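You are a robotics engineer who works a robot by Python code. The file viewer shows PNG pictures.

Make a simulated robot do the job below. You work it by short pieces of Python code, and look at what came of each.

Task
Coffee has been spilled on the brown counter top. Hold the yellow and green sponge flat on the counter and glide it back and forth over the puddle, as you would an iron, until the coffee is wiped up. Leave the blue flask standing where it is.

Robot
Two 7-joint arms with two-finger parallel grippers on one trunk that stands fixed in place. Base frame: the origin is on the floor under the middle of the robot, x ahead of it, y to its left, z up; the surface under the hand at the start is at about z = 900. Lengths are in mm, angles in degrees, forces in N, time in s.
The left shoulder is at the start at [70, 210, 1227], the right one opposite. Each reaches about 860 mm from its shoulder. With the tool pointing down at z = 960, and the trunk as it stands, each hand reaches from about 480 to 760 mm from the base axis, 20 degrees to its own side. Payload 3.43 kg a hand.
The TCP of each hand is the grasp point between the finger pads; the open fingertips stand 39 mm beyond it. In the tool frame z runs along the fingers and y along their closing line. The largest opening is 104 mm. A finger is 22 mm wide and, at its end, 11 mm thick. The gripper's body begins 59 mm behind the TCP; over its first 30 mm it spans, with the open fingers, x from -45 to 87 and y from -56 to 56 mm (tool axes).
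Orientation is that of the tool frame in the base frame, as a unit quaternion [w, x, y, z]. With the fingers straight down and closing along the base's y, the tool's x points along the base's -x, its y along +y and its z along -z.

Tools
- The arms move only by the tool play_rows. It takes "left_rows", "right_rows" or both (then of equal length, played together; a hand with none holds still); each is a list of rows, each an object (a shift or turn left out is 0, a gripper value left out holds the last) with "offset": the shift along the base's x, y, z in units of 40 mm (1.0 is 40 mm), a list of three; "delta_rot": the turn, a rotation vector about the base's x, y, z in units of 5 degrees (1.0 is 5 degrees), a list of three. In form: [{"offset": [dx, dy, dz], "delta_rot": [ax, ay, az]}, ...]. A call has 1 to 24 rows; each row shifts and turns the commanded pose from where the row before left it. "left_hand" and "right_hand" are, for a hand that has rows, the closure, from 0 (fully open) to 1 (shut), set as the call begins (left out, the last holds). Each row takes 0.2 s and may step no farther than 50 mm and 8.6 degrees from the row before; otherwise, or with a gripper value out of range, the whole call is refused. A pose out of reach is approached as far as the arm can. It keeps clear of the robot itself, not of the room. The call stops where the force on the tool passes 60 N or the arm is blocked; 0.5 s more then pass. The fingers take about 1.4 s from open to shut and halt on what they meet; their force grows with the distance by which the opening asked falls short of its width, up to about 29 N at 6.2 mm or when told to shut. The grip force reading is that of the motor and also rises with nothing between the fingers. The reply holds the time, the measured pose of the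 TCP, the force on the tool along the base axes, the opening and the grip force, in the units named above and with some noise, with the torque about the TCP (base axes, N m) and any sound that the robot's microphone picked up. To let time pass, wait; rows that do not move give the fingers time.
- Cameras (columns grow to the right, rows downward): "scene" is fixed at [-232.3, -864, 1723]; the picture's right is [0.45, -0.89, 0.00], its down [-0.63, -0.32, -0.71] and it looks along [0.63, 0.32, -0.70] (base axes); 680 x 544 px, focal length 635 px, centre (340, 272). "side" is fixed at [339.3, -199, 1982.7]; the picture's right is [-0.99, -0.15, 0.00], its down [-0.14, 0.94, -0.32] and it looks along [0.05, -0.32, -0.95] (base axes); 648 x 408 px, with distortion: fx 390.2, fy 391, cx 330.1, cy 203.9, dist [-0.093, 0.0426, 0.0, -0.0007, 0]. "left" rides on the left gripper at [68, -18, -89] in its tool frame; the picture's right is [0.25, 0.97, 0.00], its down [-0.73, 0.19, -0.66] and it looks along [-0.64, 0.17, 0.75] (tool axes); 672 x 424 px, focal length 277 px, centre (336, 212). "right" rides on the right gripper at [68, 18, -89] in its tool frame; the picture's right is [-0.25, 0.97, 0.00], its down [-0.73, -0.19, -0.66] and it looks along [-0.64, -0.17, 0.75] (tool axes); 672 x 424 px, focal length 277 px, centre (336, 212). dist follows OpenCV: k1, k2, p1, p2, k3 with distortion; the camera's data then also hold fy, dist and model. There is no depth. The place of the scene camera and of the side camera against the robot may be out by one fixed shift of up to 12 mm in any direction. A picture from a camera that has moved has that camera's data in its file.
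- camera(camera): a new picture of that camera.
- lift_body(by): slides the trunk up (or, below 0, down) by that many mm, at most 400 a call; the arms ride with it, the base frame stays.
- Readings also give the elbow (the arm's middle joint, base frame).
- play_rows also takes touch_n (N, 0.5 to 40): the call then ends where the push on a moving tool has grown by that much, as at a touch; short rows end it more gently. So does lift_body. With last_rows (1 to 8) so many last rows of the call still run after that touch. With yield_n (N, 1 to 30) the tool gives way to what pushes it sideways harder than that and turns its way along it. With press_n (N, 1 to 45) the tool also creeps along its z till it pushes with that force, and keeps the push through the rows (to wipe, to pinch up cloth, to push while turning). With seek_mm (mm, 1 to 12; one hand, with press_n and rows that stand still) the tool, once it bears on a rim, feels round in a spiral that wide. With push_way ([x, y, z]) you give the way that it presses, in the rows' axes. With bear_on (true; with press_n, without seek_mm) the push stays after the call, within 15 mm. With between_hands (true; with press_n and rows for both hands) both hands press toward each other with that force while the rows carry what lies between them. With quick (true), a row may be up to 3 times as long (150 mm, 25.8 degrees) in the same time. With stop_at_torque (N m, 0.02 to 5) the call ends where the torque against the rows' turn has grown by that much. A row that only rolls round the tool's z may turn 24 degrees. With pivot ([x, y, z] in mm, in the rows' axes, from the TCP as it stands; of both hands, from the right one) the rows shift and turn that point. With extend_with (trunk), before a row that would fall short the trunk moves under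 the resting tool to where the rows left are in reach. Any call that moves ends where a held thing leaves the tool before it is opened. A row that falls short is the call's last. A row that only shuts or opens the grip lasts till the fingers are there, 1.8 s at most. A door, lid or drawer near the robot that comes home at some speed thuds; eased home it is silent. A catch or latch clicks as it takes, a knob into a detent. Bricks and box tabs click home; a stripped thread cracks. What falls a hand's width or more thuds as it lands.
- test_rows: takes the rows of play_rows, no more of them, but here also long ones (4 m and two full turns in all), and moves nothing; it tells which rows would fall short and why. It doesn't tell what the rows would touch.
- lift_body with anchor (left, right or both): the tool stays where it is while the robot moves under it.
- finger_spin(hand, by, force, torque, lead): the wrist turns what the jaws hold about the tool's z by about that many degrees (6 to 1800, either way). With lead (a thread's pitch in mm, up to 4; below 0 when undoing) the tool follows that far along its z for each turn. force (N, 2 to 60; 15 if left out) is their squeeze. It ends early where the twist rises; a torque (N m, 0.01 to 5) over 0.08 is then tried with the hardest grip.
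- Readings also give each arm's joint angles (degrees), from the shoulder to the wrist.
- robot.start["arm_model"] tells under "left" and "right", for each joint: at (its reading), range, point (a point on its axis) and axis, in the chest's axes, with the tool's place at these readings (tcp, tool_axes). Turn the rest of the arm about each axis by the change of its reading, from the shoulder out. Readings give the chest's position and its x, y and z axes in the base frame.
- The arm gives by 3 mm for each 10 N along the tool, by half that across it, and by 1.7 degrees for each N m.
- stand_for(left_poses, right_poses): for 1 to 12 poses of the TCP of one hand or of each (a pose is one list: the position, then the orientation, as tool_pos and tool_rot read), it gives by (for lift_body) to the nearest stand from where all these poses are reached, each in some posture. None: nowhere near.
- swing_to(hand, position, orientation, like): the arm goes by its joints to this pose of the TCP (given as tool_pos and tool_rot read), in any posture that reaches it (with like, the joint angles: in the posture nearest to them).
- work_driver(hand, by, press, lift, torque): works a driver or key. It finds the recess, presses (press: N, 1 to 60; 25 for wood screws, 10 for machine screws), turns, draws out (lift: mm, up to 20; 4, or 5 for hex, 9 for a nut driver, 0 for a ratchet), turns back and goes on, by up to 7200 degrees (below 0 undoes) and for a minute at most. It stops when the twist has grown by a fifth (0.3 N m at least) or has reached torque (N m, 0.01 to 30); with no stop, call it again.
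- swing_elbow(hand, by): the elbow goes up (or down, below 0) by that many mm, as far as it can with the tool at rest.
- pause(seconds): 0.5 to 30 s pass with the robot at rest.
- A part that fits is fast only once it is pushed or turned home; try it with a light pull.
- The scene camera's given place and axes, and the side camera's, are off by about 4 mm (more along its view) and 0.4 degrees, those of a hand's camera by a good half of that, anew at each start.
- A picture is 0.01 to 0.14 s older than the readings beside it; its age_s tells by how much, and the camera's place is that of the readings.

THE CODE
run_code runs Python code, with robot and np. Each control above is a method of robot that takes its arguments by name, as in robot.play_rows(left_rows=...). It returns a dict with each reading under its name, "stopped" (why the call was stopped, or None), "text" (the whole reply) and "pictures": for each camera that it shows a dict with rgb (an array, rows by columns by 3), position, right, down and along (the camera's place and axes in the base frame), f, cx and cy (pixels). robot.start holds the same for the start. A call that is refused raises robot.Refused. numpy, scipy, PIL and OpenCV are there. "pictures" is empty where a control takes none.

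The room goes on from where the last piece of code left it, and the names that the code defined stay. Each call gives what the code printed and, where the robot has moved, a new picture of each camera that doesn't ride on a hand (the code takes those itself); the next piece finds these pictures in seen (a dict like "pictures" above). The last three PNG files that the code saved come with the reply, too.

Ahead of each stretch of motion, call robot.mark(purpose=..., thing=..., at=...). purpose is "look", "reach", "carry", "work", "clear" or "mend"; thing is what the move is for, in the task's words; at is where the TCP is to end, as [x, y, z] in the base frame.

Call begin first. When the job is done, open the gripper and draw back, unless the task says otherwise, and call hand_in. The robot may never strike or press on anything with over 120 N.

Request:
begin()

```text
The code runs in /workdir/runs/start0.
clock: 0.0
left_tool_pos: [515.1, -12.4, 1216.6]
left_tool_rot: [0.0, -0.001, 1.0, 0.001]
left_contact_force: [-0.2, -0.5, -0.7]
left_wrist_torque: [0.0, 0.06, -0.01]
left_gripper_width: 104.0
left_finger_force: 0.0
left_joint angles: [133.5, -4.2, -113.7, 69.0, -83.7, 49.5, 156.5]
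left_elbow: [334.8, 158.3, 1456.5]
right_tool_pos: [338.1, -482.4, 1114.0]
right_tool_rot: [0.0, -0.001, 1.0, 0.001]
right_contact_force: [-0.6, 1.0, 0.8]
right_wrist_torque: [0.03, 0.0, 0.0]
right_gripper_width: 103.9
right_finger_force: 0.0
right_joint angles: [-1.7, 118.2, 7.4, 115.0, -81.9, 27.5, 119.2]
right_elbow: [105.7, -521.5, 1397.2]
trunk travel left (down, up): [-722.0, 218.0]
chest position: [3.9, -2.6, 1226.2]
chest axes: [[1.0, 0.0002, -0.0032], [-0.0002, 1.0, 0.0023], [0.0032, -0.0023, 1.0]]
at 0 s; pictures: scene, side
```

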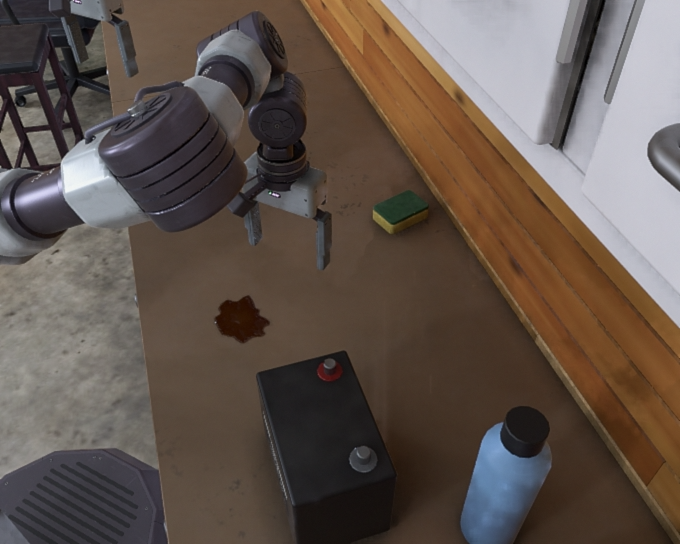

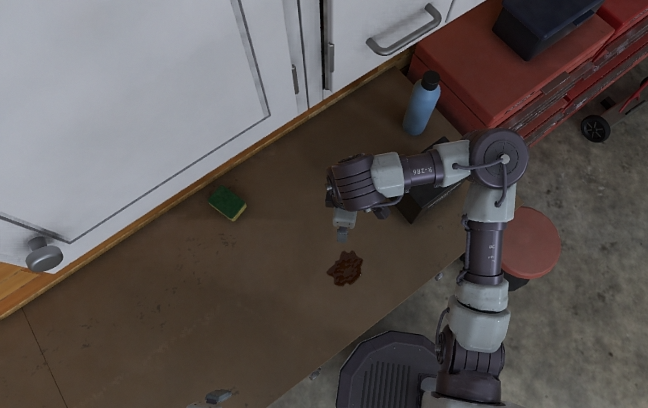

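```python
from PIL import Image
import cv2
print(robot.start.keys())
P=robot.start['pictures']
for k,v in P.items():
    print(k,{a:b for a,b in v.items() if a!='rgb'})
def save(img,name,box=None,s=1):
    im=Image.fromarray(np.asarray(img).astype(np.uint8))
    if box: im=im.crop(box)
    if s!=1: im=im.resize((int(im.width*s),int(im.height*s)),Image.LANCZOS)
    im.save(name)
r=robot.camera(camera='right')
print(r.keys())
R0=r['pictures']['right']
print({a:b for a,b in R0.items() if a!='rgb'})
save(R0['rgb'],'r.png',s=1.5)
save(P['scene']['rgb'],'a.png',(350,170,450,250),9)
save(P['side']['rgb'],'b.png',(190,170,270,240),10)
print(robot.start['arm_model'])
```

```text
dict_keys(['stopped', 'text', 'clock', 'left_tool_pos', 'left_tool_rot', 'left_contact_force', 'left_wrist_torque', 'left_gripper_width', 'left_finger_force', 'left_joint angles', 'left_elbow', 'right_tool_pos', 'right_tool_rot', 'right_contact_force', 'right_wrist_torque', 'right_gripper_width', 'right_finger_force', 'right_joint angles', 'right_elbow', 'trunk travel left (down, up)', 'chest position', 'chest axes', 'pictures', 'arm_model'])
scene {'position': array([-232.3, -864. , 1723. ]), 'right': array([ 0.4541, -0.8909,  0.    ]), 'down': array([-0.6276, -0.3199, -0.7098]), 'along': array([ 0.6324,  0.3223, -0.7044]), 'f': 635.0, 'cx': 340.0, 'cy': 272.0, 'age_s': 0.125}
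right {'position': array([ 271.4, -464.8, 1204.4]), 'right': array([2.516e-01, 9.678e-01, 1.000e-04]), 'down': array([ 0.7307, -0.19  ,  0.6557]), 'along': array([ 0.6346, -0.1648, -0.7551]), 'f': 277.2, 'cx': 336.0, 'cy': 212.0, 'age_s': 0.051}
left {'position': array([ 446.8,  -31.5, 1305.5]), 'right': array([-0.2541,  0.9672,  0.0013]), 'down': array([0.7288, 0.1907, 0.6575]), 'along': array([ 0.6358,  0.168 , -0.7534]), 'f': 277.2, 'cx': 336.0, 'cy': 212.0, 'age_s': 0.046}
side {'position': array([ 339.3, -199. , 1982.7]), 'right': array([-0.9888, -0.1494,  0.    ]), 'down': array([-0.1413,  0.9351, -0.3249]), 'along': array([ 0.0485, -0.3212, -0.9458]), 'f': 390.2, 'cx': 330.1, 'cy': 203.9, 'fy': 391.0, 'dist': array([-0.093 ,  0.0426,  0.    , -0.0007,  0.    ]), 'model': 'radial', 'age_s': 0.13}
dict_keys(['stopped', 'text', 'taken', 'pictures'])
{'position': array([ 271.4, -464.8, 1204.4]), 'right': array([2.516e-01, 9.678e-01, 1.000e-04]), 'down': array([ 0.7307, -0.19  ,  0.6557]), 'along': array([ 0.6346, -0.1648, -0.7551]), 'f': 277.2, 'cx': 336.0, 'cy': 212.0, 'age_s': 0.051}
{'left': {'at': [133.5, -4.18, -113.7, 68.98, -83.7, 49.53, 156.52], 'range': [[-66.0, 170.0], [-23.0, 147.0], [-147.0, 147.0], [2.0, 144.0], [-84.0, 84.0], [-115.0, 115.0], [-172.0, 172.0]], 'point': [[66.1, 141.7, 0.1], [66.1, 212.4, 0.0], [142.9, 204.8, 73.4], [329.2, 159.4, 234.5], [452.6, -28.8, 243.1], [505.8, -6.0, 194.1], [506.1, -6.2, 139.1]], 'axis': [[0.0, -1.0, 0.0023], [-0.6907, 0.0017, 0.7232], [-0.7213, 0.0712, -0.689], [0.6536, 0.3995, -0.6429], [-0.5909, -0.2614, -0.7632], [-0.3983, 0.9172, -0.0057], [-0.0057, 0.0037, 1.0]], 'slides': [False, False, False, False, False, False, False], 'tcp': [506.9, -6.8, -5.3], 'tool_axes': [[-1.0, 0.0001, -0.0057], [0.0001, 1.0, -0.0037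], [0.0057, -0.0037, -1.0]]}, 'right': {'at': [-1.72, 118.22, 7.4, 114.99, -81.91, 27.5, 119.25], 'range': [[-66.0, 170.0], [-23.0, 147.0], [-147.0, 147.0], [2.0, 144.0], [-84.0, 84.0], [-115.0, 115.0], [-172.0, 172.0]], 'point': [[66.1, -136.0, 0.8], [66.1, -206.7, 0.9], [67.4, -300.4, 51.5], [100.7, -517.4, 172.1], [313.7, -445.4, 159.1], [331.2, -476.2, 92.1], [331.5, -476.4, 37.1]], 'axis': [[0.0, -1.0, 0.0023], [-0.9996, 0.0001, 0.0268], [0.0127, -0.88, 0.4747], [-0.1053, 0.4709, 0.8759], [0.4316, -0.7718, 0.4669], [0.8722, 0.4892, 0.0026], [0.0051, -0.0038, -1.0]], 'slides': [False, False, False, False, False, False, False], 'tcp': [332.2, -477.0, -107.4], 'tool_axes': [[-1.0, -0.0007, -0.0051], [-0.0007, 1.0, -0.0038], [0.0051, -0.0038, -1.0]]}}
at 0 s; pictures: r.png, a.png, b.png
```

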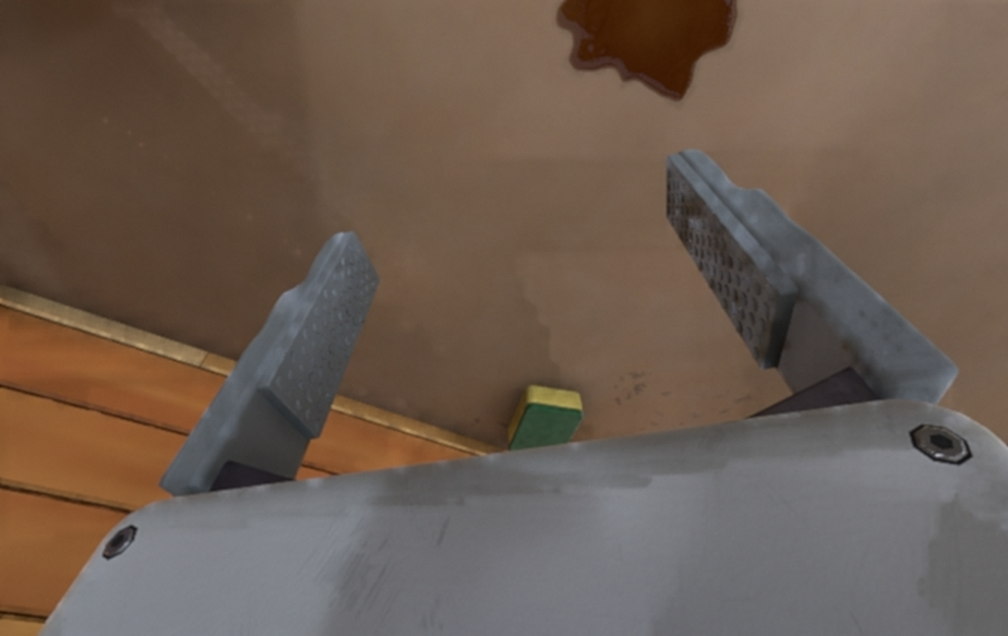

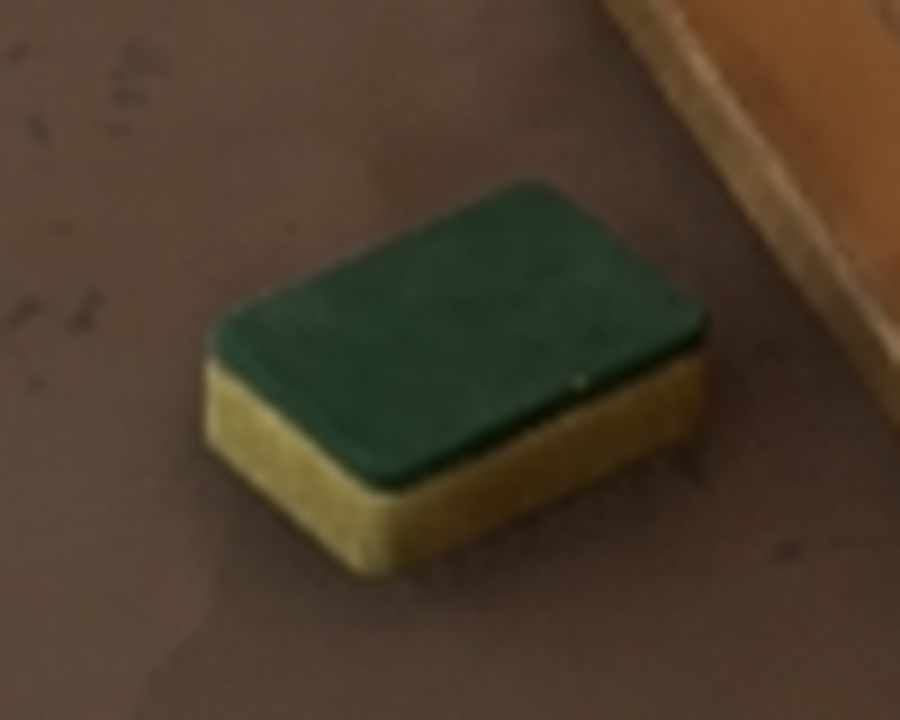

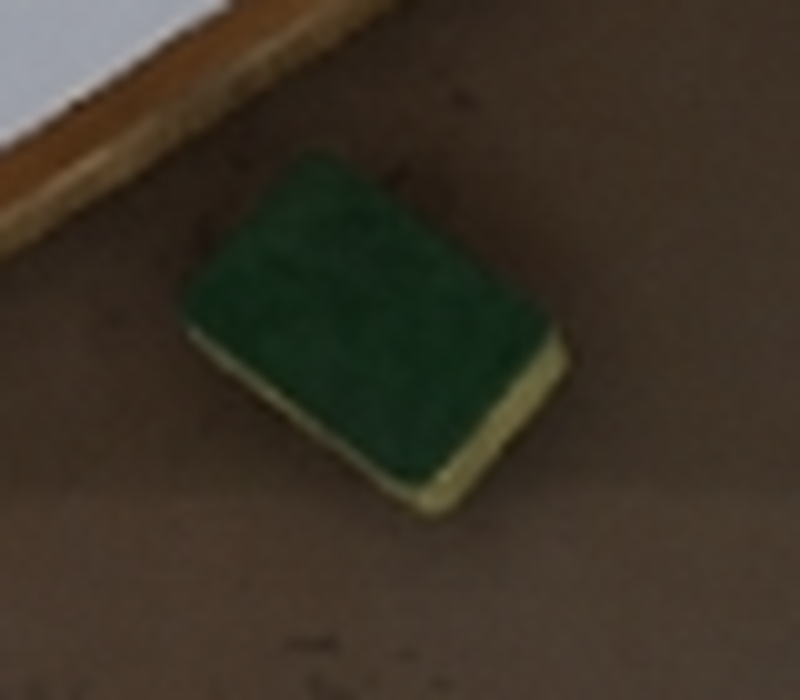

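```python
def ray(c,u,v):
    if 'dist' in c:
        K=np.array([[c['f'],0,c['cx']],[0,c.get('fy',c['f']),c['cy']],[0,0,1.]])
        x,y=cv2.undistortPoints(np.array([[[u,v]]],float),K,np.array(c['dist'],float))[0,0]
    else: x,y=(u-c['cx'])/c['f'],(v-c['cy'])/c['f']
    d=np.array(c['along'])+x*np.array(c['right'])+y*np.array(c['down'])
    return np.array(c['position'],float),d/np.linalg.norm(d)
def onz(c,u,v,z):
    o,d=ray(c,u,v); return o+d*(z-o[2])/d[2]
def tri(*obs):
    A=np.zeros((3,3));b=np.zeros(3);L=[]
    for c,u,v in obs:
        o,d=ray(c,u,v);M=np.eye(3)-np.outer(d,d);A+=M;b+=M@o;L.append((M,o))
    p=np.linalg.solve(A,b);return p.round(1),[round(float(np.linalg.norm(M@(p-o))),1) for M,o in L]
def proj(c,p):
    q=np.array(p,float)-c['position'];X=np.array([q@c['right'],q@c['down'],q@c['along']])
    K=np.array([[c['f'],0,c['cx']],[0,c.get('fy',c['f']),c['cy']],[0,0,1.]])
    return cv2.projectPoints(X[None],np.zeros(3),np.zeros(3),K,np.array(c.get('dist',np.zeros(5)),float))[0][0,0]
S,D=P['scene'],P['side']
a=lambda x,y:(S,350+x/9-.5,170+y/9-.5)
b=lambda x,y:(D,190+x/10-.5,170+y/10-.5)
print('top corners')
for pa,pb in [((200,335),(415,497)),((380,490),(565,325)),((722,318),(320,138)),((535,168),(170,312))]:
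    print(tri(a(*pa),b(*pb)), onz(*a(*pa),930).round(),onz(*b(*pb),930).round())
print('bottom',tri(a(372,585),b(577,360)),tri(a(198,440),b(432,525)))
print('right cam', [onz(R0,u/1.5,v/1.5,z).round() for u,v,z in [(527,385,900),(581,391,900),(527,403,930),(584,409,930)]])
print('puddle',tri((S,241,319),(D,345,268)),onz(S,241,319,900),onz(D,345,268,900))
save(S['rgb'],'a.png',(200,280,290,360),9)
save(D['rgb'],'b.png',(310,235,380,300),10)
L0=robot.camera(camera='left')['pictures']['left'];save(L0['rgb'],'l.png',s=1.5)
print('wall base',[onz(S,u,v,900).round() for u,v in [(300,0),(440,207),(660,535)]],[onz(D,u,v,900).round() for u,v in [(0,319),(190,196),(390,68)]])
print('front edge',[onz(S,u,v,900).round() for u,v in [(108,60),(135,280),(168,540)]])
print('battery top',tri((S,257,373),(D,411,222)), 'flask',tri((S,526,420),(D,431,77)))
print([onz(S,u,v,900).round() for u,v in [(390,530),(490,540)]])
```

```text
top corners
(array([ 666.4, -472.3,  930.9]), [3.9, 3.9]) [ 671. -474.  930.] [ 664. -469.  930.]
(array([ 635. , -528.8,  932. ]), [4.1, 4.1]) [ 641. -530.  930.] [ 633. -526.  930.]
(array([ 718.1, -573.6,  935.2]), [4.2, 4.2]) [ 729. -574.  930.] [ 717. -572.  930.]
(array([ 749.4, -515.7,  934.4]), [5.0, 5.0]) [ 761. -516.  930.] [ 747. -513.  930.]
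bottom (array([ 637.2, -527.8,  902.9]), [4.1, 4.1]) (array([ 668.8, -472.4,  899.5]), [3.4, 3.4])
right cam [array([ 631., -531.,  900.]), array([ 656., -474.,  900.]), array([ 624., -531.,  930.]), array([ 650., -474.,  930.])]
puddle (array([ 326.6, -387.6,  900.2]), [1.3, 1.3]) [ 327.81219013 -388.29582719  900.        ] [ 325.64154589 -386.68780579  900.        ]
wall base [array([1562.,  196.,  900.]), array([ 768., -584.,  900.]), array([  263., -1078.,   900.])] [array([1253.,  -95.,  900.]), array([ 812., -529.,  900.]), array([  267., -1076.,   900.])]
front edge [array([958., 465., 900.]), array([ 319., -165.,  900.]), array([ -32., -513.,  900.])]
battery top (array([ 177.7, -518.5, 1005. ]), [7.4, 7.4]) flask (array([ 176.3, -870.5, 1144.8]), [3.3, 3.3])
[array([ 110., -763.,  900.]), array([ 157., -883.,  900.])]
at 0 s; pictures: a.png, b.png, l.png
```

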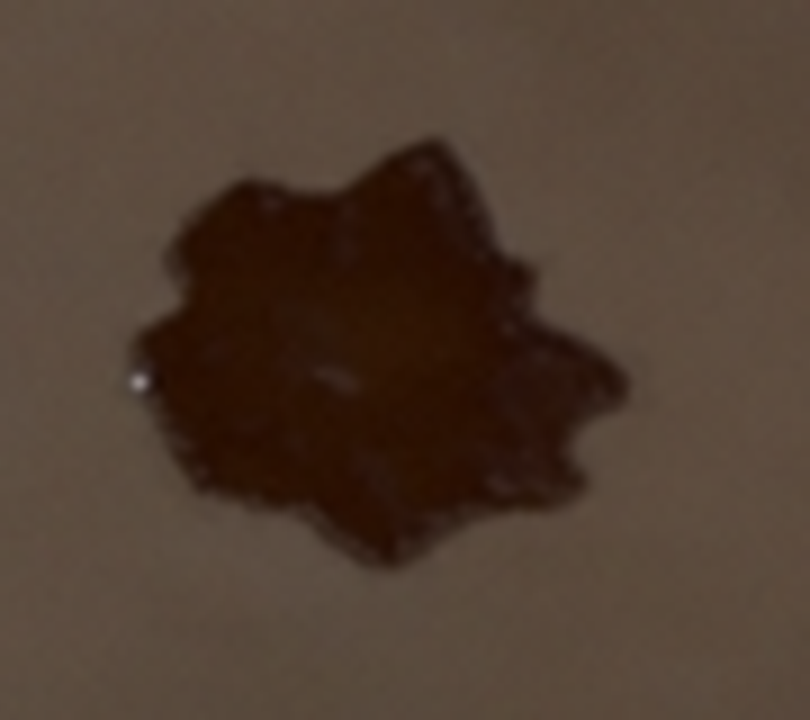

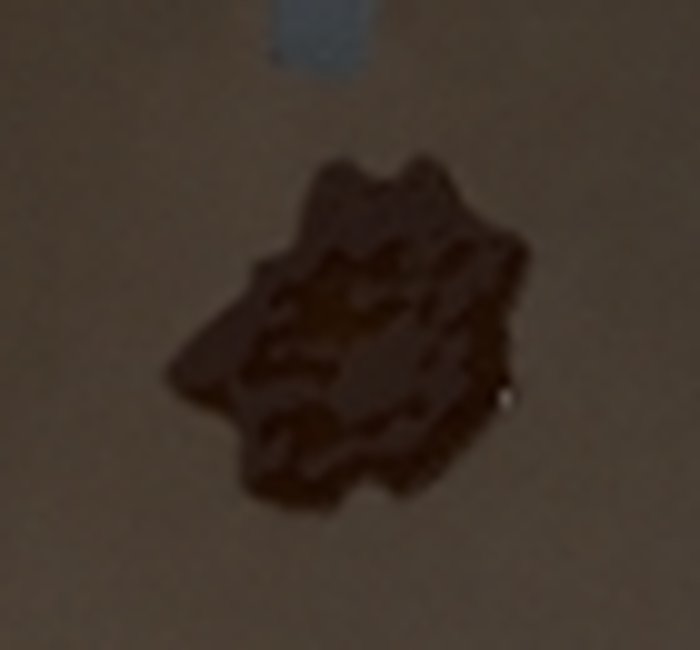

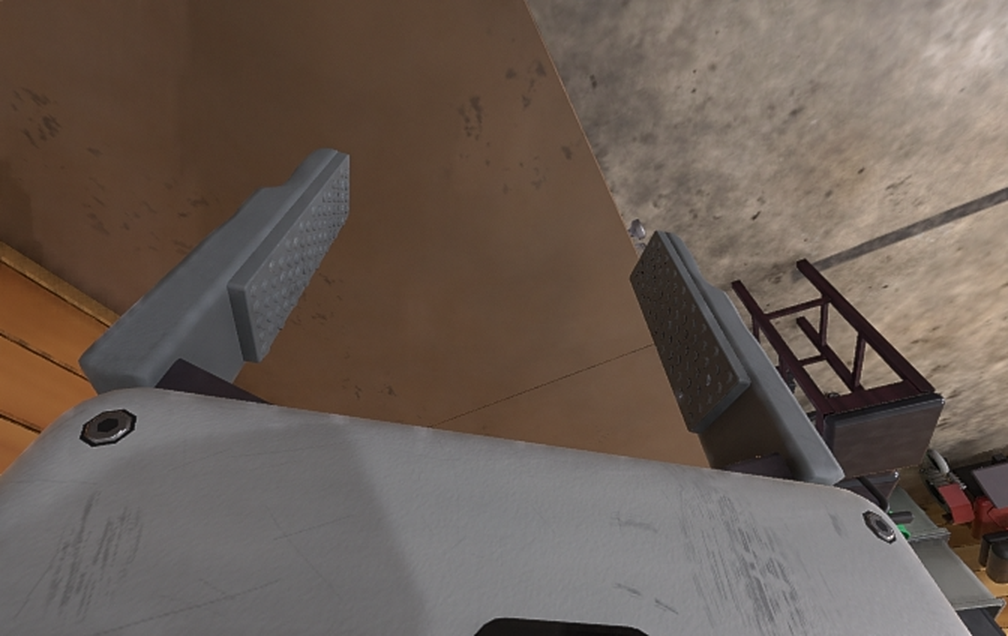

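```python
n=np.array([0.701,-0.713,0]);t=np.array([0.713,0.701,0])
def nz(c,u,v):
    o,d=ray(c,u,v);return np.array([o@n,o[2]]),np.array([d@n,d[2]])
def inter(A,B):
    (o1,d1),(o2,d2)=nz(*A),nz(*B)
    s=np.linalg.solve(np.c_[d1,-d2],o2-o1);return (o1+s[0]*d1).round()
print('wall base',inter((S,440,207),(D,190,196)))
for A in [(S,380,0),(S,530,160),(S,680,322)]:
    print([inter(A,B) for B in [(D,62,270),(D,200,180),(D,310,110)]])
save(S['rgb'],'a.png',(340,0,680,340),3)
save(D['rgb'],'b.png',(0,0,500,330),2.4)
from scipy.spatial.transform import Rotation as Ro
def quat(R):
    q=R.as_quat();return [q[3],q[0],q[1],q[2]]
def rot(q): return Ro.from_quat([q[1],q[2],q[3],q[0]])
Rd=rot([0,0,1,0])
def yawq(a): return quat(Ro.from_euler('z',a,degrees=True)*Rd)
print(robot.stand_for(right_poses=[[688,-522,946]+yawq(-28),[688,-522,1020]+yawq(-28),[327,-388,946]+yawq(-28)])['text'])
print(robot.test_rows(right_rows=[{'offset':[(688-338)/40,(-522+482)/40,(1020-1114)/40],'delta_rot':[0,0,-28/5]},{'offset':[0,0,-74/40]},{'offset':[0,0,50/40]},{'offset':[(327-688)/40,(522-388)/40,0]},{'offset':[0,0,-50/40]}])['text'])
```

```text
wall base [ 893. 1001.]
[array([ 623., 1536.]), array([ 627., 1532.]), array([ 630., 1528.])]
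[array([ 619., 1544.]), array([ 623., 1540.]), array([ 626., 1537.])]
[array([ 618., 1546.]), array([ 621., 1542.]), array([ 624., 1539.])]
by: None
right hand would fall short: row 1, 2, 3, 4 (row 1: joint 1, 2 at its end (1 is at the shoulder); short by 110.0 mm and 8.0 degrees; another posture of the arm reaches the last pose; with extend_with the robot looks for a place from which the rows are in reach)
at 0 s; pictures: scene, side, a.png, b.png
```

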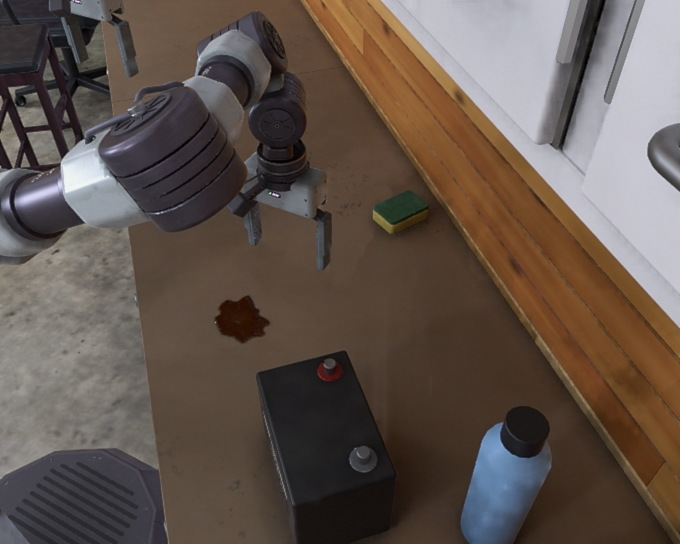

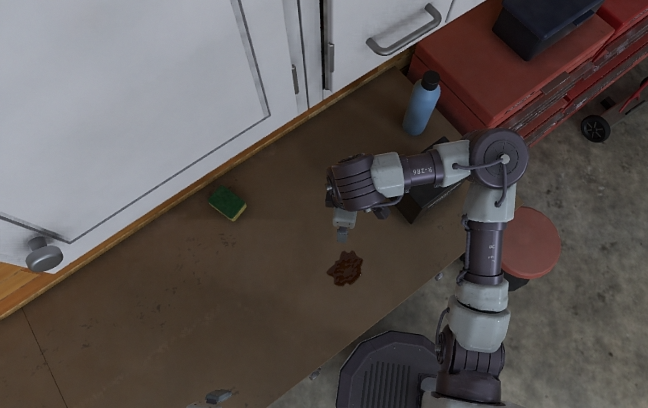

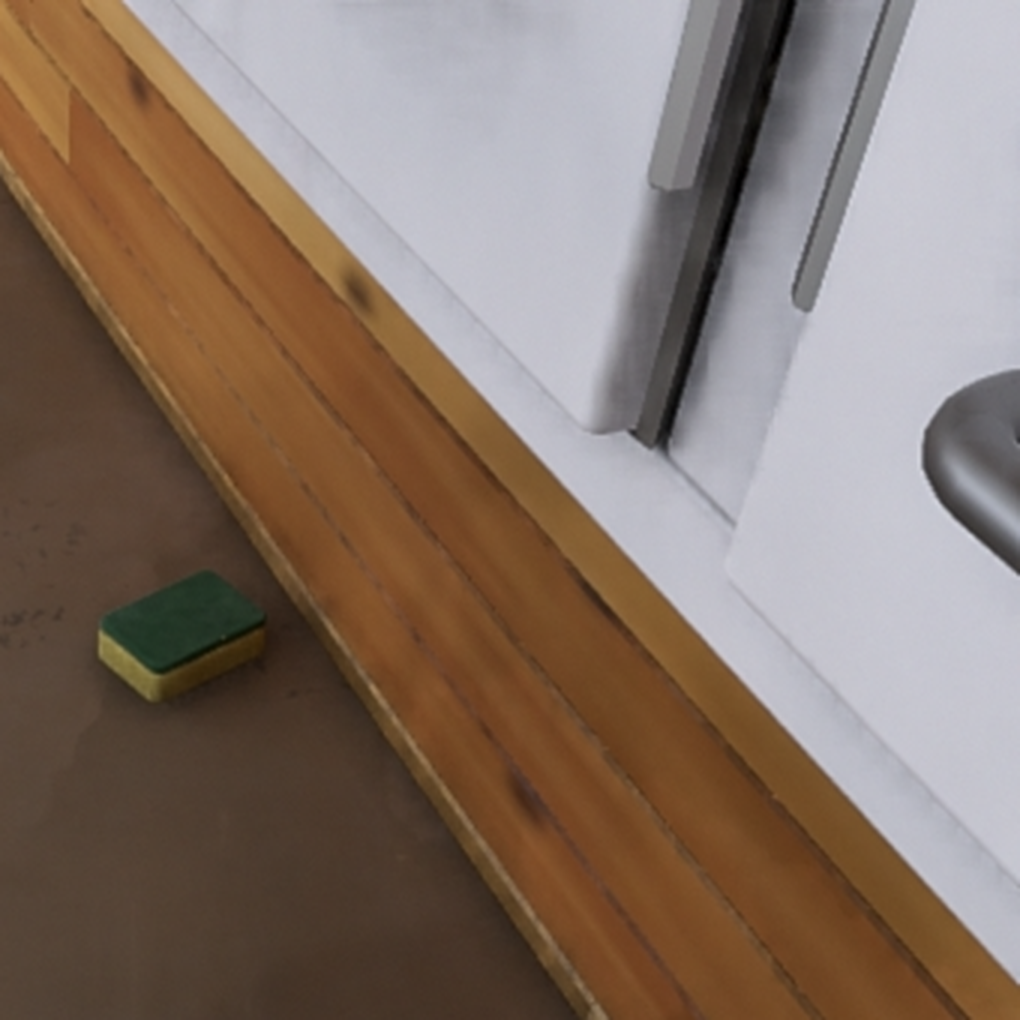

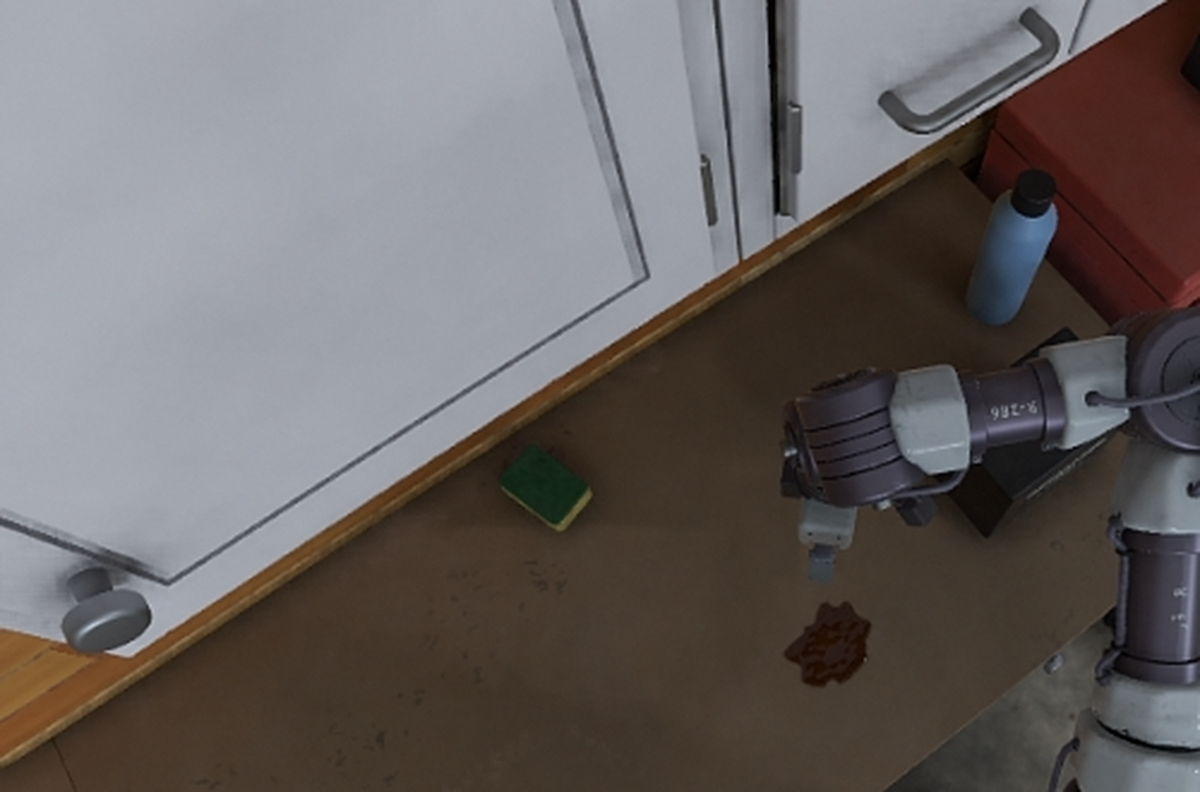

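```python
from scipy.optimize import least_squares
M=robot.start['arm_model']['right']
C0=np.array(robot.start['chest position']);CA=np.array(robot.start['chest axes'])
def fk(q,dz=0):
    R=np.eye(3);p=np.zeros(3);pts=[]
    for i in range(7):
        pt=np.array(M['point'][i]);ax=np.array(M['axis'][i]);ax=ax/np.linalg.norm(ax)
        pts.append(R@pt+p)
        Ri=Ro.from_rotvec(ax*np.radians(q[i]-M['at'][i])).as_matrix()
        p=R@(pt-Ri@pt)+p;R=R@Ri
    pts.append(R@np.array(M['tcp'])+p)
    pts=np.array(pts)@CA+C0+[0,0,dz]
    return pts,Ro.from_matrix(CA.T@R@np.array(M['tool_axes']).T)
q0=np.array(M['at']);pts,R=fk(q0);print(pts.round(),quat(R))
lo,hi=np.array(M['range']).T
def ori(yaw,tilt): return Ro.from_euler('z',yaw,degrees=True)*Ro.from_euler('y',-tilt,degrees=True)*Rd
def ik(p,R,qi,dz=0,m=3,w=0.002):
    def f(q):
        pts,Rq=fk(q,dz);return np.r_[pts[-1]-p,np.degrees((Rq*R.inv()).as_rotvec())*3,w*(q-qi)]
    s=least_squares(f,np.clip(qi,lo+m+.1,hi-m-.1),bounds=(lo+m,hi-m),max_nfev=60);return s.x,np.linalg.norm(s.fun[:6])
print(ori(-28,20).apply([0,0,1]))
for tilt in (10,15,20,25,30):
    R=ori(-28,tilt);p=np.array([688,-522,916])-R.apply([0,0,1])*26
    for qi in ([90,40,-60,30,-30,60,90],[80,30,0,30,0,-70,0],[90,40,-90,30,60,-60,0],[110,40,-110,30,-60,60,160]):
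        q,e=ik(p,R,np.array(qi,float));print(tilt,p.round(),q.round(),round(e,1),fk(q)[0][3].round())
print('cab',tri((S,561.7,151.7),(D,324,99)),tri((S,561.7,151.7),(D,308,109)),tri((S,340+670/3,190/3),(D,712/2.4,225/2.4)),tri((S,340+803/3,310/3),(D,796/2.4,173/2.4)))
save(D['rgb'],'b.png',(370,100,500,240),6)
save(S['rgb'],'a.png',(230,330,430,544),4)
```

```text
[[  70. -139. 1226.]
 [  70. -209. 1226.]
 [  72. -303. 1277.]
 [ 105. -520. 1397.]
 [ 318. -448. 1383.]
 [ 335. -479. 1316.]
 [ 336. -479. 1261.]
 [ 336. -479. 1117.]] [np.float64(0.0009505659101186416), np.float64(-0.00045010034835494617), np.float64(0.9999991662928085), np.float64(-0.0007491647448538983)]
[ 0.30198586 -0.16056873 -0.93969262]
10 [ 684. -520.  942.] [  91.   27. -144.   17.  -50.   43.  131.] 19.1 [ 395. -355. 1205.]
10 [ 684. -520.  942.] [ 76.  26.   6.  11.  -0. -78.   1.] 1.6 [ 385. -368. 1178.]
10 [ 684. -520.  942.] [ 76.  26.   6.  11.  -0. -78.   1.] 1.6 [ 385. -368. 1178.]
10 [ 684. -520.  942.] [  91.   27. -144.   17.  -50.   43.  131.] 19.1 [ 395. -355. 1205.]
15 [ 682. -519.  941.] [  90.   27. -144.   16.  -49.   42.  132.] 5.8 [ 395. -353. 1203.]
15 [ 682. -519.  941.] [ 63.  25.  12.  36.  -5. -86.   6.] 0.0 [ 368. -364. 1106.]
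15 [ 682. -519.  941.] [ 68.  21.  12.  28.  30. -81. -26.] 0.0 [ 386. -342. 1130.]
15 [ 682. -519.  941.] [  90.   27. -144.   16.  -49.   42.  132.] 5.8 [ 395. -353. 1203.]
20 [ 680. -518.  940.] [  89.   29. -122.   15.  -59.   23.  117.] 0.0 [ 393. -358. 1206.]
20 [ 680. -518.  940.] [ 56.  23.  14.  48.   0. -87.   1.] 0.0 [ 356. -354. 1070.]
20 [ 680. -518.  940.] [ 61.  19.  13.  41.  34. -83. -30.] 0.0 [ 375. -333. 1090.]
20 [ 680. -518.  940.] [  93.   32. -128.   27.  -54.   23.  126.] 0.0 [ 383. -379. 1222.]
25 [ 678. -517.  940.] [ 87.  41. -94.  37. -62.  -7. 113.] 0.0 [ 356. -422. 1209.]
25 [ 678. -517.  940.] [ 51.  22.  16.  56.   2. -85.   0.] 0.0 [ 344. -347. 1045.]
25 [ 678. -517.  940.] [ 56.  18.  15.  51.  35. -82. -31.] 0.0 [ 364. -326. 1061.]
25 [ 678. -517.  940.] [  97.   40. -126.   45.  -49.   10.  132.] 0.0 [ 358. -419. 1241.]
30 [ 677. -516.  939.] [ 84.  47. -90.  50. -58. -15. 117.] 0.0 [ 331. -450. 1201.]
30 [ 677. -516.  939.] [ 47.  20.  17.  63.   2. -83.   0.] 0.0 [ 331. -341. 1023.]
30 [ 677. -516.  939.] [ 51.  16.  17.  59.  33. -80. -30.] 0.0 [ 351. -318. 1036.]
30 [ 677. -516.  939.] [  98.   44. -127.   55.  -45.    1.  136.] 0.0 [ 341. -440. 1247.]
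cab (array([ 456.4, -761.2, 1242.1]), [62.7, 62.7]) (array([ 495.6, -753. , 1213.9]), [68.4, 68.4]) (array([ 507.6, -723.8, 1321.3]), [71.2, 71.2]) (array([ 440.8, -790.8, 1318.8]), [69.7, 69.7])
at 0 s; pictures: b.png, a.png
```

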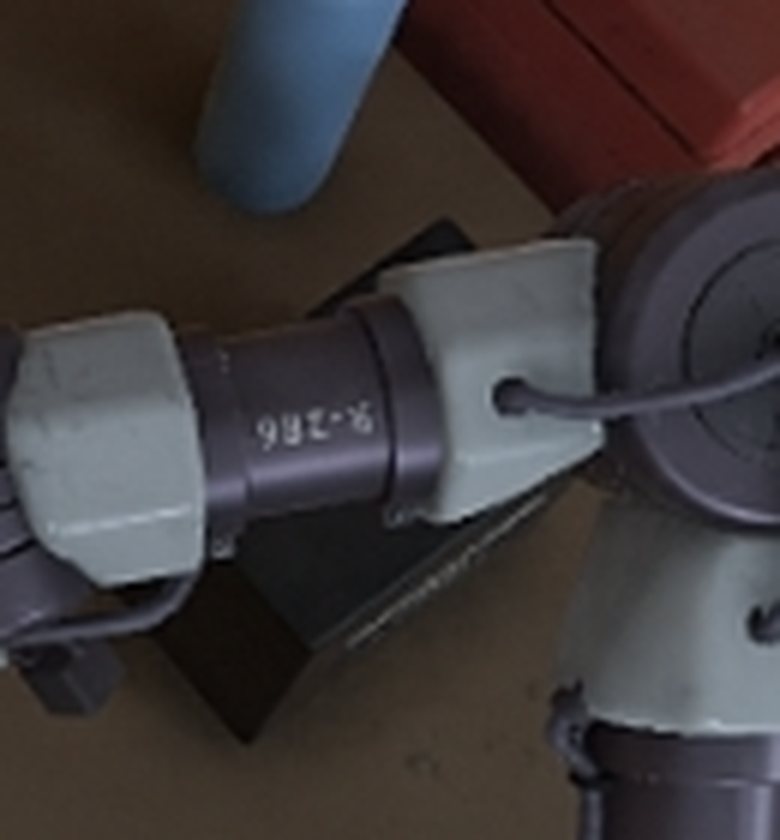

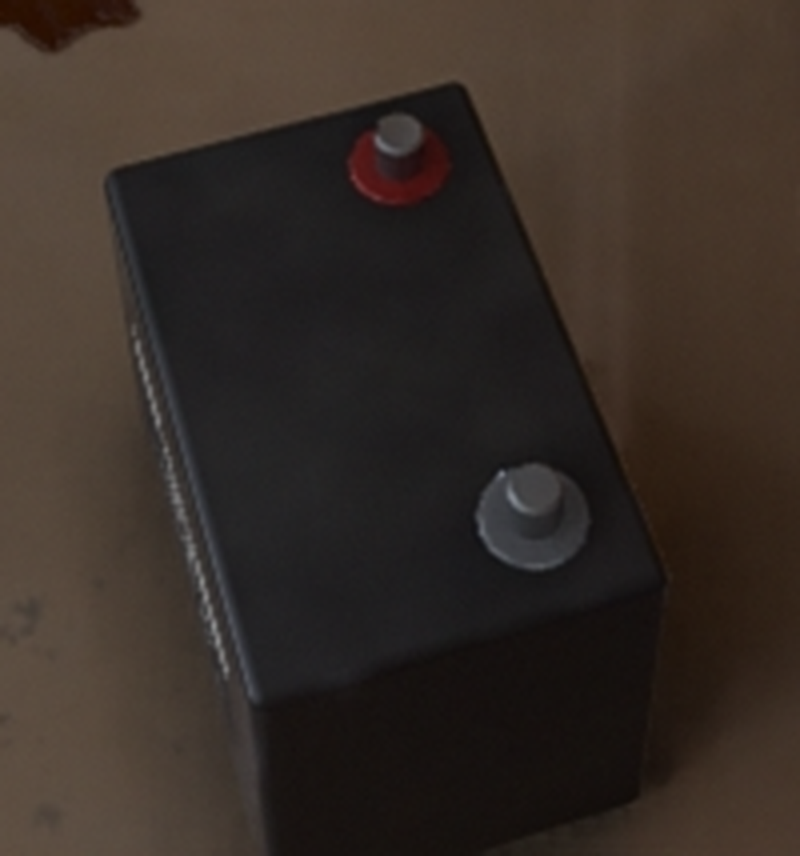

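```python
bt=tri((S,257,373),(D,421.2,207.8));print('battery top',bt,'bottom',onz(D,410.5,223.5,900).round())
zb=bt[0][2];print([onz(S,u,v,zb).round() for u,v in [(257,373),(346,351),(396,476),(294,507)]])
def outline(c,box,th):
    im=c['rgb'].astype(float);x0,y0,x1,y1=box;g=im[y0:y1,x0:x1,1];m=g<th*np.median(g)
    return np.array([onz(c,x+x0,y+y0,900) for y,x in zip(*np.nonzero(m))])
pud=outline(S,(195,280,285,360),0.7);pud2=outline(D,(315,245,380,300),0.72)
for pp in (pud,pud2): print(len(pp),pp.mean(0).round(),pp.min(0).round(),pp.max(0).round())
TILT=22
Rg=ori(-28,TILT);zt=Rg.apply([0,0,1]);G=np.array([688,-522,921])-zt*30;print(G)
PRE=G-zt*85
for qi in ([87,50,-90,55,-62,-7,113],[70,50,-70,55,-62,-7,100],[60,45,-50,55,-62,-30,80]):
    q1,e=ik(PRE,Rg,np.array(qi,float));print('pre',PRE.round(),q1.round(),e)
    for s in np.linspace(0,1,7):
        pts,R=fk(q0+(q1-q0)*s);print('  ',pts[3].round(),pts[4].round(),pts[7].round(),R.apply([0,0,1]).round(2))
    qg,e=ik(G,Rg,q1);print('grasp',qg.round(),e)
for yaw,dz in [(-28,0),(-28,100),(-28,150),(20,0),(45,0),(20,80),(45,80)]:
    q=ik(G,Rg,np.array([80,41,-80,37,-62,-7,100.]))[0]
    Rw=ori(yaw,TILT);W=np.array([327,-388,921])-Rw.apply([0,0,30])
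    for s in np.linspace(0,1,10):
        q,e=ik(G+(W-G)*s,ori(-28+(yaw+28)*s,TILT),q,dz*s,w=0.02)
    print(yaw,dz,q.round(),round(e,1),fk(q,dz)[0][3:5].round().tolist())
```

```text
battery top (array([ 157.9, -542.2, 1046.9]), [1.6, 1.6]) bottom [ 156. -542.  900.]
[array([ 159., -543., 1047.]), array([ 244., -630., 1047.]), array([ 109., -762., 1047.]), array([  24., -676., 1047.])]
1688 [ 327. -388.  900.] [ 285. -441.  900.] [ 381. -338.  900.]
835 [ 323. -386.  900.] [ 281. -438.  900.] [ 376. -337.  900.]
[ 678.0772603  -516.72398571  948.81551564]
pre [ 650. -502. 1028.] [ 96.  46. -89.  48. -78. -11. 118.] 0.0010354504983785694
   [ 105. -520. 1397.] [ 318. -448. 1383.] [ 336. -479. 1117.] [ 0. -0. -1.]
   [  75. -552. 1326.] [ 299. -538. 1344.] [ 351. -534. 1077.] [ 0.17  0.11 -0.98]
   [  87. -564. 1252.] [ 309. -591. 1278.] [ 381. -558. 1016.] [ 0.26  0.19 -0.95]
   [ 136. -558. 1197.] [ 356. -602. 1216.] [ 434. -549.  958.] [ 0.29  0.23 -0.93]
   [ 207. -535. 1177.] [ 428. -576. 1189.] [ 504. -522.  930.] [ 0.28  0.2  -0.94]
   [ 281. -495. 1199.] [ 503. -526. 1211.] [ 580. -501.  948.] [ 0.28  0.07 -0.96]
   [ 337. -444. 1257.] [ 559. -468. 1284.] [ 650. -502. 1028.] [ 0.33 -0.18 -0.93]
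grasp [ 89.  36. -98.  25. -65.   0. 108.] 0.00039417562099577745
pre [ 650. -502. 1028.] [ 92.  46. -78.  45. -81. -18. 114.] 8.149351589980149e-05
   [ 105. -520. 1397.] [ 318. -448. 1383.] [ 336. -479. 1117.] [ 0. -0. -1.]
   [  76. -551. 1326.] [ 300. -537. 1349.] [ 356. -539. 1083.] [ 0.18  0.09 -0.98]
   [  88. -564. 1253.] [ 308. -593. 1289.] [ 388. -569. 1027.] [ 0.29  0.15 -0.95]
   [ 135. -559. 1197.] [ 352. -609. 1230.] [ 440. -566.  972.] [ 0.32  0.18 -0.93]
   [ 205. -535. 1174.] [ 423. -587. 1200.] [ 509. -541.  943.] [ 0.31  0.15 -0.94]
   [ 280. -495. 1191.] [ 499. -539. 1217.] [ 583. -514.  957.] [ 0.3   0.04 -0.95]
   [ 339. -443. 1244.] [ 558. -478. 1283.] [ 650. -502. 1028.] [ 0.33 -0.18 -0.93]
grasp [ 86.  35. -80.  19. -67. -12.  97.] 0.00237126176085051
pre [ 650. -502. 1028.] [ 92.  46. -78.  45. -81. -18. 114.] 0.0002739418782400257
   [ 105. -520. 1397.] [ 318. -448. 1383.] [ 336. -479. 1117.] [ 0. -0. -1.]
   [  76. -551. 1326.] [ 300. -537. 1349.] [ 356. -539. 1083.] [ 0.18  0.09 -0.98]
   [  88. -564. 1253.] [ 308. -593. 1289.] [ 388. -569. 1027.] [ 0.29  0.15 -0.95]
   [ 135. -559. 1197.] [ 352. -609. 1230.] [ 440. -566.  972.] [ 0.32  0.18 -0.93]
   [ 205. -535. 1174.] [ 423. -587. 1200.] [ 509. -541.  943.] [ 0.31  0.15 -0.94]
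   [ 280. -495. 1191.] [ 499. -539. 1217.] [ 583. -514.  957.] [ 0.3   0.04 -0.95]
   [ 339. -443. 1244.] [ 558. -478. 1283.] [ 650. -502. 1028.] [ 0.33 -0.18 -0.93]
grasp [ 86.  35. -80.  19. -67. -12.  97.] 0.002421989937326415
-28 0 [ 134.   84. -144.  141.  -73.  -20.  169.] 31.8 [[128.0, -560.0, 1248.0], [277.0, -396.0, 1207.0]]
-28 100 [ 101.   73. -144.  138.  -50.  -49.  169.] 1.5 [[194.0, -543.0, 1326.0], [275.0, -375.0, 1200.0]]
-28 150 [ 49.  76. -91. 130. -51. -53. 156.] 0.0 [[155.0, -547.0, 1302.0], [270.0, -385.0, 1197.0]]
20 0 [ 73.  99. -83. 140. -61. -13. 108.] 0.0 [[45.0, -565.0, 1238.0], [230.0, -440.0, 1204.0]]
45 0 [ 74.  99. -83. 132. -60.   1.  77.] 0.0 [[45.0, -565.0, 1238.0], [245.0, -468.0, 1204.0]]
20 80 [ 59.  95. -92. 133. -40. -23.  94.] 0.0 [[70.0, -566.0, 1305.0], [234.0, -453.0, 1199.0]]
45 80 [ 61.  95. -91. 126. -43.  -7.  68.] 0.0 [[71.0, -566.0, 1305.0], [250.0, -477.0, 1202.0]]
at 0 s; pictures: none, as the robot has not moved
```

```python
p0=np.array(robot.start['right_tool_pos']);Rs=rot(robot.start['right_tool_rot'])
def longrows(p,R,way):
    rows=[]
    for pp,RR in way:
        pp=np.array(pp,float)
        rows.append({'offset':((pp-p)/40).tolist(),'delta_rot':(np.degrees((RR*R.inv()).as_rotvec())/5).tolist()});p,R=pp,RR
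    return rows
for tilt in (20,25,30,35):
    Rg=ori(-28,tilt);zt=Rg.apply([0,0,1]);G=np.array([688,-522,921])-zt*30
    for via in (None,[450,-400,1020],[450,-490,1000]):
        way=([(via,ori(-14,tilt*.7))] if via else [])+[(G-zt*70,Rg),(G,Rg)]
        print(tilt,via,robot.test_rows(right_rows=longrows(p0,Rs,way))['text'])
rng=np.random.default_rng(0)
Rg=ori(-28,22);zt=Rg.apply([0,0,1]);G=np.array([688,-522,921])-zt*30
for PRE in (G-zt*85,np.array([600,-490,1050.]),np.array([540,-480,1060.])):
    res=[]
    for k in range(50):
        qi=lo+(hi-lo)*rng.random(7);q1,e=ik(PRE,Rg,qi,w=0.01)
        if e>1: continue
        path=np.array([fk(q0+(q1-q0)*s)[0][7] for s in np.linspace(0,1,11)])
        d=PRE-p0;d/=np.linalg.norm(d);dev=np.linalg.norm(np.cross(path-p0,d),axis=1).max()
        res.append((round(dev),round(path[:,2].min()),q1.round().tolist(),fk(q1)[0][3].round().tolist()))
    print(PRE);[print('  ',x) for x in sorted(res)[:12]]
```

```text
20 None right hand would fall short: row 2 (row 2: joint 1, 2 at its end (1 is at the shoulder); short by 48.0 mm and 0.0 degrees; another posture of the arm reaches the last pose; with extend_with the robot looks for a place from which the rows are in reach)
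20 [450, -400, 1020] right hand would fall short: row 3 (row 3: joint 1, 2 at its end (1 is at the shoulder); short by 47.0 mm and 0.0 degrees; another posture of the arm reaches the last pose; with extend_with the robot looks for a place from which the rows are in reach)
20 [450, -490, 1000] right hand would fall short: row 3 (row 3: joint 1, 2 at its end (1 is at the shoulder); short by 47.0 mm and 0.0 degrees; another posture of the arm reaches the last pose; with extend_with the robot looks for a place from which the rows are in reach)
25 None right hand would fall short: row 2 (row 2: joint 1, 2 at its end (1 is at the shoulder); short by 27.0 mm and 0.0 degrees; another posture of the arm reaches the last pose; with extend_with the robot looks for a place from which the rows are in reach)
25 [450, -400, 1020] right hand would fall short: row 3 (row 3: joint 1, 2 at its end (1 is at the shoulder); short by 27.0 mm and 0.0 degrees; another posture of the arm reaches the last pose; with extend_with the robot looks for a place from which the rows are in reach)
25 [450, -490, 1000] right hand would fall short: row 3 (row 3: joint 1, 2 at its end (1 is at the shoulder); short by 27.0 mm and 0.0 degrees; another posture of the arm reaches the last pose; with extend_with the robot looks for a place from which the rows are in reach)
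30 None right hand would fall short: row 2 (row 2: joint 1, 2 at its end (1 is at the shoulder); short by 14.0 mm and 0.0 degrees; another posture of the arm reaches the last pose; with extend_with the robot looks for a place from which the rows are in reach)
30 [450, -400, 1020] right hand would fall short: row 3 (row 3: joint 1, 2 at its end (1 is at the shoulder); short by 14.0 mm and 0.0 degrees; another posture of the arm reaches the last pose; with extend_with the robot looks for a place from which the rows are in reach)
30 [450, -490, 1000] right hand would fall short: row 3 (row 3: joint 1, 2 at its end (1 is at the shoulder); short by 14.0 mm and 0.0 degrees; another posture of the arm reaches the last pose; with extend_with the robot looks for a place from which the rows are in reach)
35 None right hand would fall short: row 2 (row 2: joint 1, 2 at its end (1 is at the shoulder); short by 7.0 mm and 0.0 degrees; another posture of the arm reaches the last pose; with extend_with the robot looks for a place from which the rows are in reach)
35 [450, -400, 1020] right hand would fall short: row 3 (row 3: joint 1, 2 at its end (1 is at the shoulder); short by 8.0 mm and 0.0 degrees; another posture of the arm reaches the last pose; with extend_with the robot looks for a place from which the rows are in reach)
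35 [450, -490, 1000] right hand would fall short: row 3 (row 3: joint 1, 2 at its end (1 is at the shoulder); short by 7.0 mm and 0.0 degrees; another posture of the arm reaches the last pose; with extend_with the robot looks for a place from which the rows are in reach)
[ 649.96283116 -501.77527857 1027.62614328]
   (39, 1028, [-59.0, 144.0, 20.0, 65.0, -38.0, 23.0, 154.0], [337.0, -410.0, 1351.0])
   (39, 1028, [-59.0, 144.0, 20.0, 65.0, -38.0, 23.0, 154.0], [337.0, -410.0, 1351.0])
   (41, 1028, [-62.0, 141.0, 30.0, 62.0, -47.0, 20.0, 147.0], [334.0, -422.0, 1336.0])
   (43, 1028, [-63.0, 140.0, 33.0, 62.0, -49.0, 19.0, 145.0], [334.0, -424.0, 1332.0])
   (43, 1028, [-63.0, 140.0, 33.0, 62.0, -49.0, 19.0, 145.0], [334.0, -424.0, 1332.0])
   (43, 1028, [-63.0, 140.0, 33.0, 62.0, -49.0, 19.0, 145.0], [334.0, -424.0, 1332.0])
   (134, 942, [92.0, 46.0, -78.0, 45.0, -81.0, -18.0, 114.0], [339.0, -443.0, 1244.0])
   (134, 942, [92.0, 46.0, -78.0, 45.0, -81.0, -18.0, 114.0], [339.0, -443.0, 1244.0])
   (134, 942, [92.0, 46.0, -78.0, 45.0, -81.0, -18.0, 114.0], [339.0, -443.0, 1244.0])
   (134, 942, [92.0, 46.0, -78.0, 45.0, -81.0, -18.0, 114.0], [339.0, -443.0, 1244.0])
   (134, 942, [92.0, 46.0, -78.0, 45.0, -81.0, -18.0, 114.0], [339.0, -443.0, 1244.0])
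   (138, 933, [95.0, 46.0, -86.0, 47.0, -79.0, -13.0, 117.0], [337.0, -444.0, 1253.0])
[ 600. -490. 1050.]
   (25, 1050, [-47.0, 141.0, 14.0, 82.0, -38.0, 17.0, 158.0], [295.0, -428.0, 1395.0])
   (25, 1050, [-46.0, 144.0, 7.0, 83.0, -31.0, 19.0, 162.0], [300.0, -415.0, 1405.0])
   (25, 1050, [-46.0, 144.0, 7.0, 83.0, -31.0, 19.0, 162.0], [300.0, -415.0, 1405.0])
   (25, 1050, [-46.0, 144.0, 7.0, 83.0, -31.0, 19.0, 162.0], [300.0, -415.0, 1405.0])
   (123, 961, [104.0, 55.0, -97.0, 71.0, -81.0, -9.0, 133.0], [291.0, -485.0, 1277.0])
   (123, 961, [104.0, 55.0, -97.0, 71.0, -81.0, -9.0, 133.0], [291.0, -485.0, 1277.0])
   (123, 961, [104.0, 55.0, -97.0, 71.0, -81.0, -9.0, 133.0], [291.0, -485.0, 1277.0])
   (123, 961, [104.0, 55.0, -97.0, 71.0, -81.0, -9.0, 133.0], [291.0, -485.0, 1277.0])
   (123, 961, [104.0, 55.0, -97.0, 71.0, -81.0, -9.0, 133.0], [291.0, -485.0, 1277.0])
   (123, 961, [104.0, 55.0, -97.0, 71.0, -81.0, -9.0, 133.0], [291.0, -485.0, 1277.0])
   (123, 961, [104.0, 55.0, -97.0, 71.0, -81.0, -9.0, 133.0], [291.0, -485.0, 1277.0])
   (126, 957, [106.0, 55.0, -102.0, 72.0, -79.0, -7.0, 134.0], [290.0, -484.0, 1285.0])
[ 540. -480. 1060.]
   (14, 1060, [-49.0, 121.0, 45.0, 94.0, -68.0, 0.0, 149.0], [237.0, -502.0, 1343.0])
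   (14, 1060, [-45.0, 123.0, 37.0, 95.0, -64.0, 2.0, 151.0], [237.0, -496.0, 1357.0])
   (14, 1060, [-42.0, 126.0, 29.0, 96.0, -58.0, 5.0, 153.0], [238.0, -487.0, 1375.0])
   (15, 1060, [-35.0, 144.0, -2.0, 99.0, -28.0, 13.0, 166.0], [259.0, -419.0, 1444.0])
   (111, 980, [116.0, 63.0, -109.0, 92.0, -81.0, -7.0, 145.0], [241.0, -514.0, 1297.0])
   (111, 980, [116.0, 63.0, -109.0, 92.0, -81.0, -7.0, 145.0], [241.0, -514.0, 1297.0])
   (111, 980, [116.0, 63.0, -109.0, 92.0, -81.0, -7.0, 145.0], [241.0, -514.0, 1297.0])
   (128, 963, [128.0, 60.0, -129.0, 94.0, -71.0, -1.0, 148.0], [237.0, -506.0, 1331.0])
   (135, 958, [130.0, 59.0, -134.0, 94.0, -69.0, 0.0, 149.0], [237.0, -503.0, 1341.0])
   (462, 1000, [127.0, 2.0, 127.0, 98.0, 41.0, 10.0, -165.0], [365.0, -249.0, 1423.0])
   (475, 1028, [115.0, -3.0, 109.0, 96.0, 61.0, 4.0, -157.0], [396.0, -219.0, 1371.0])
   (476, 1031, [114.0, -3.0, 107.0, 95.0, 63.0, 3.0, -156.0], [398.0, -217.0, 1365.0])
at 0 s; pictures: scene, side
```

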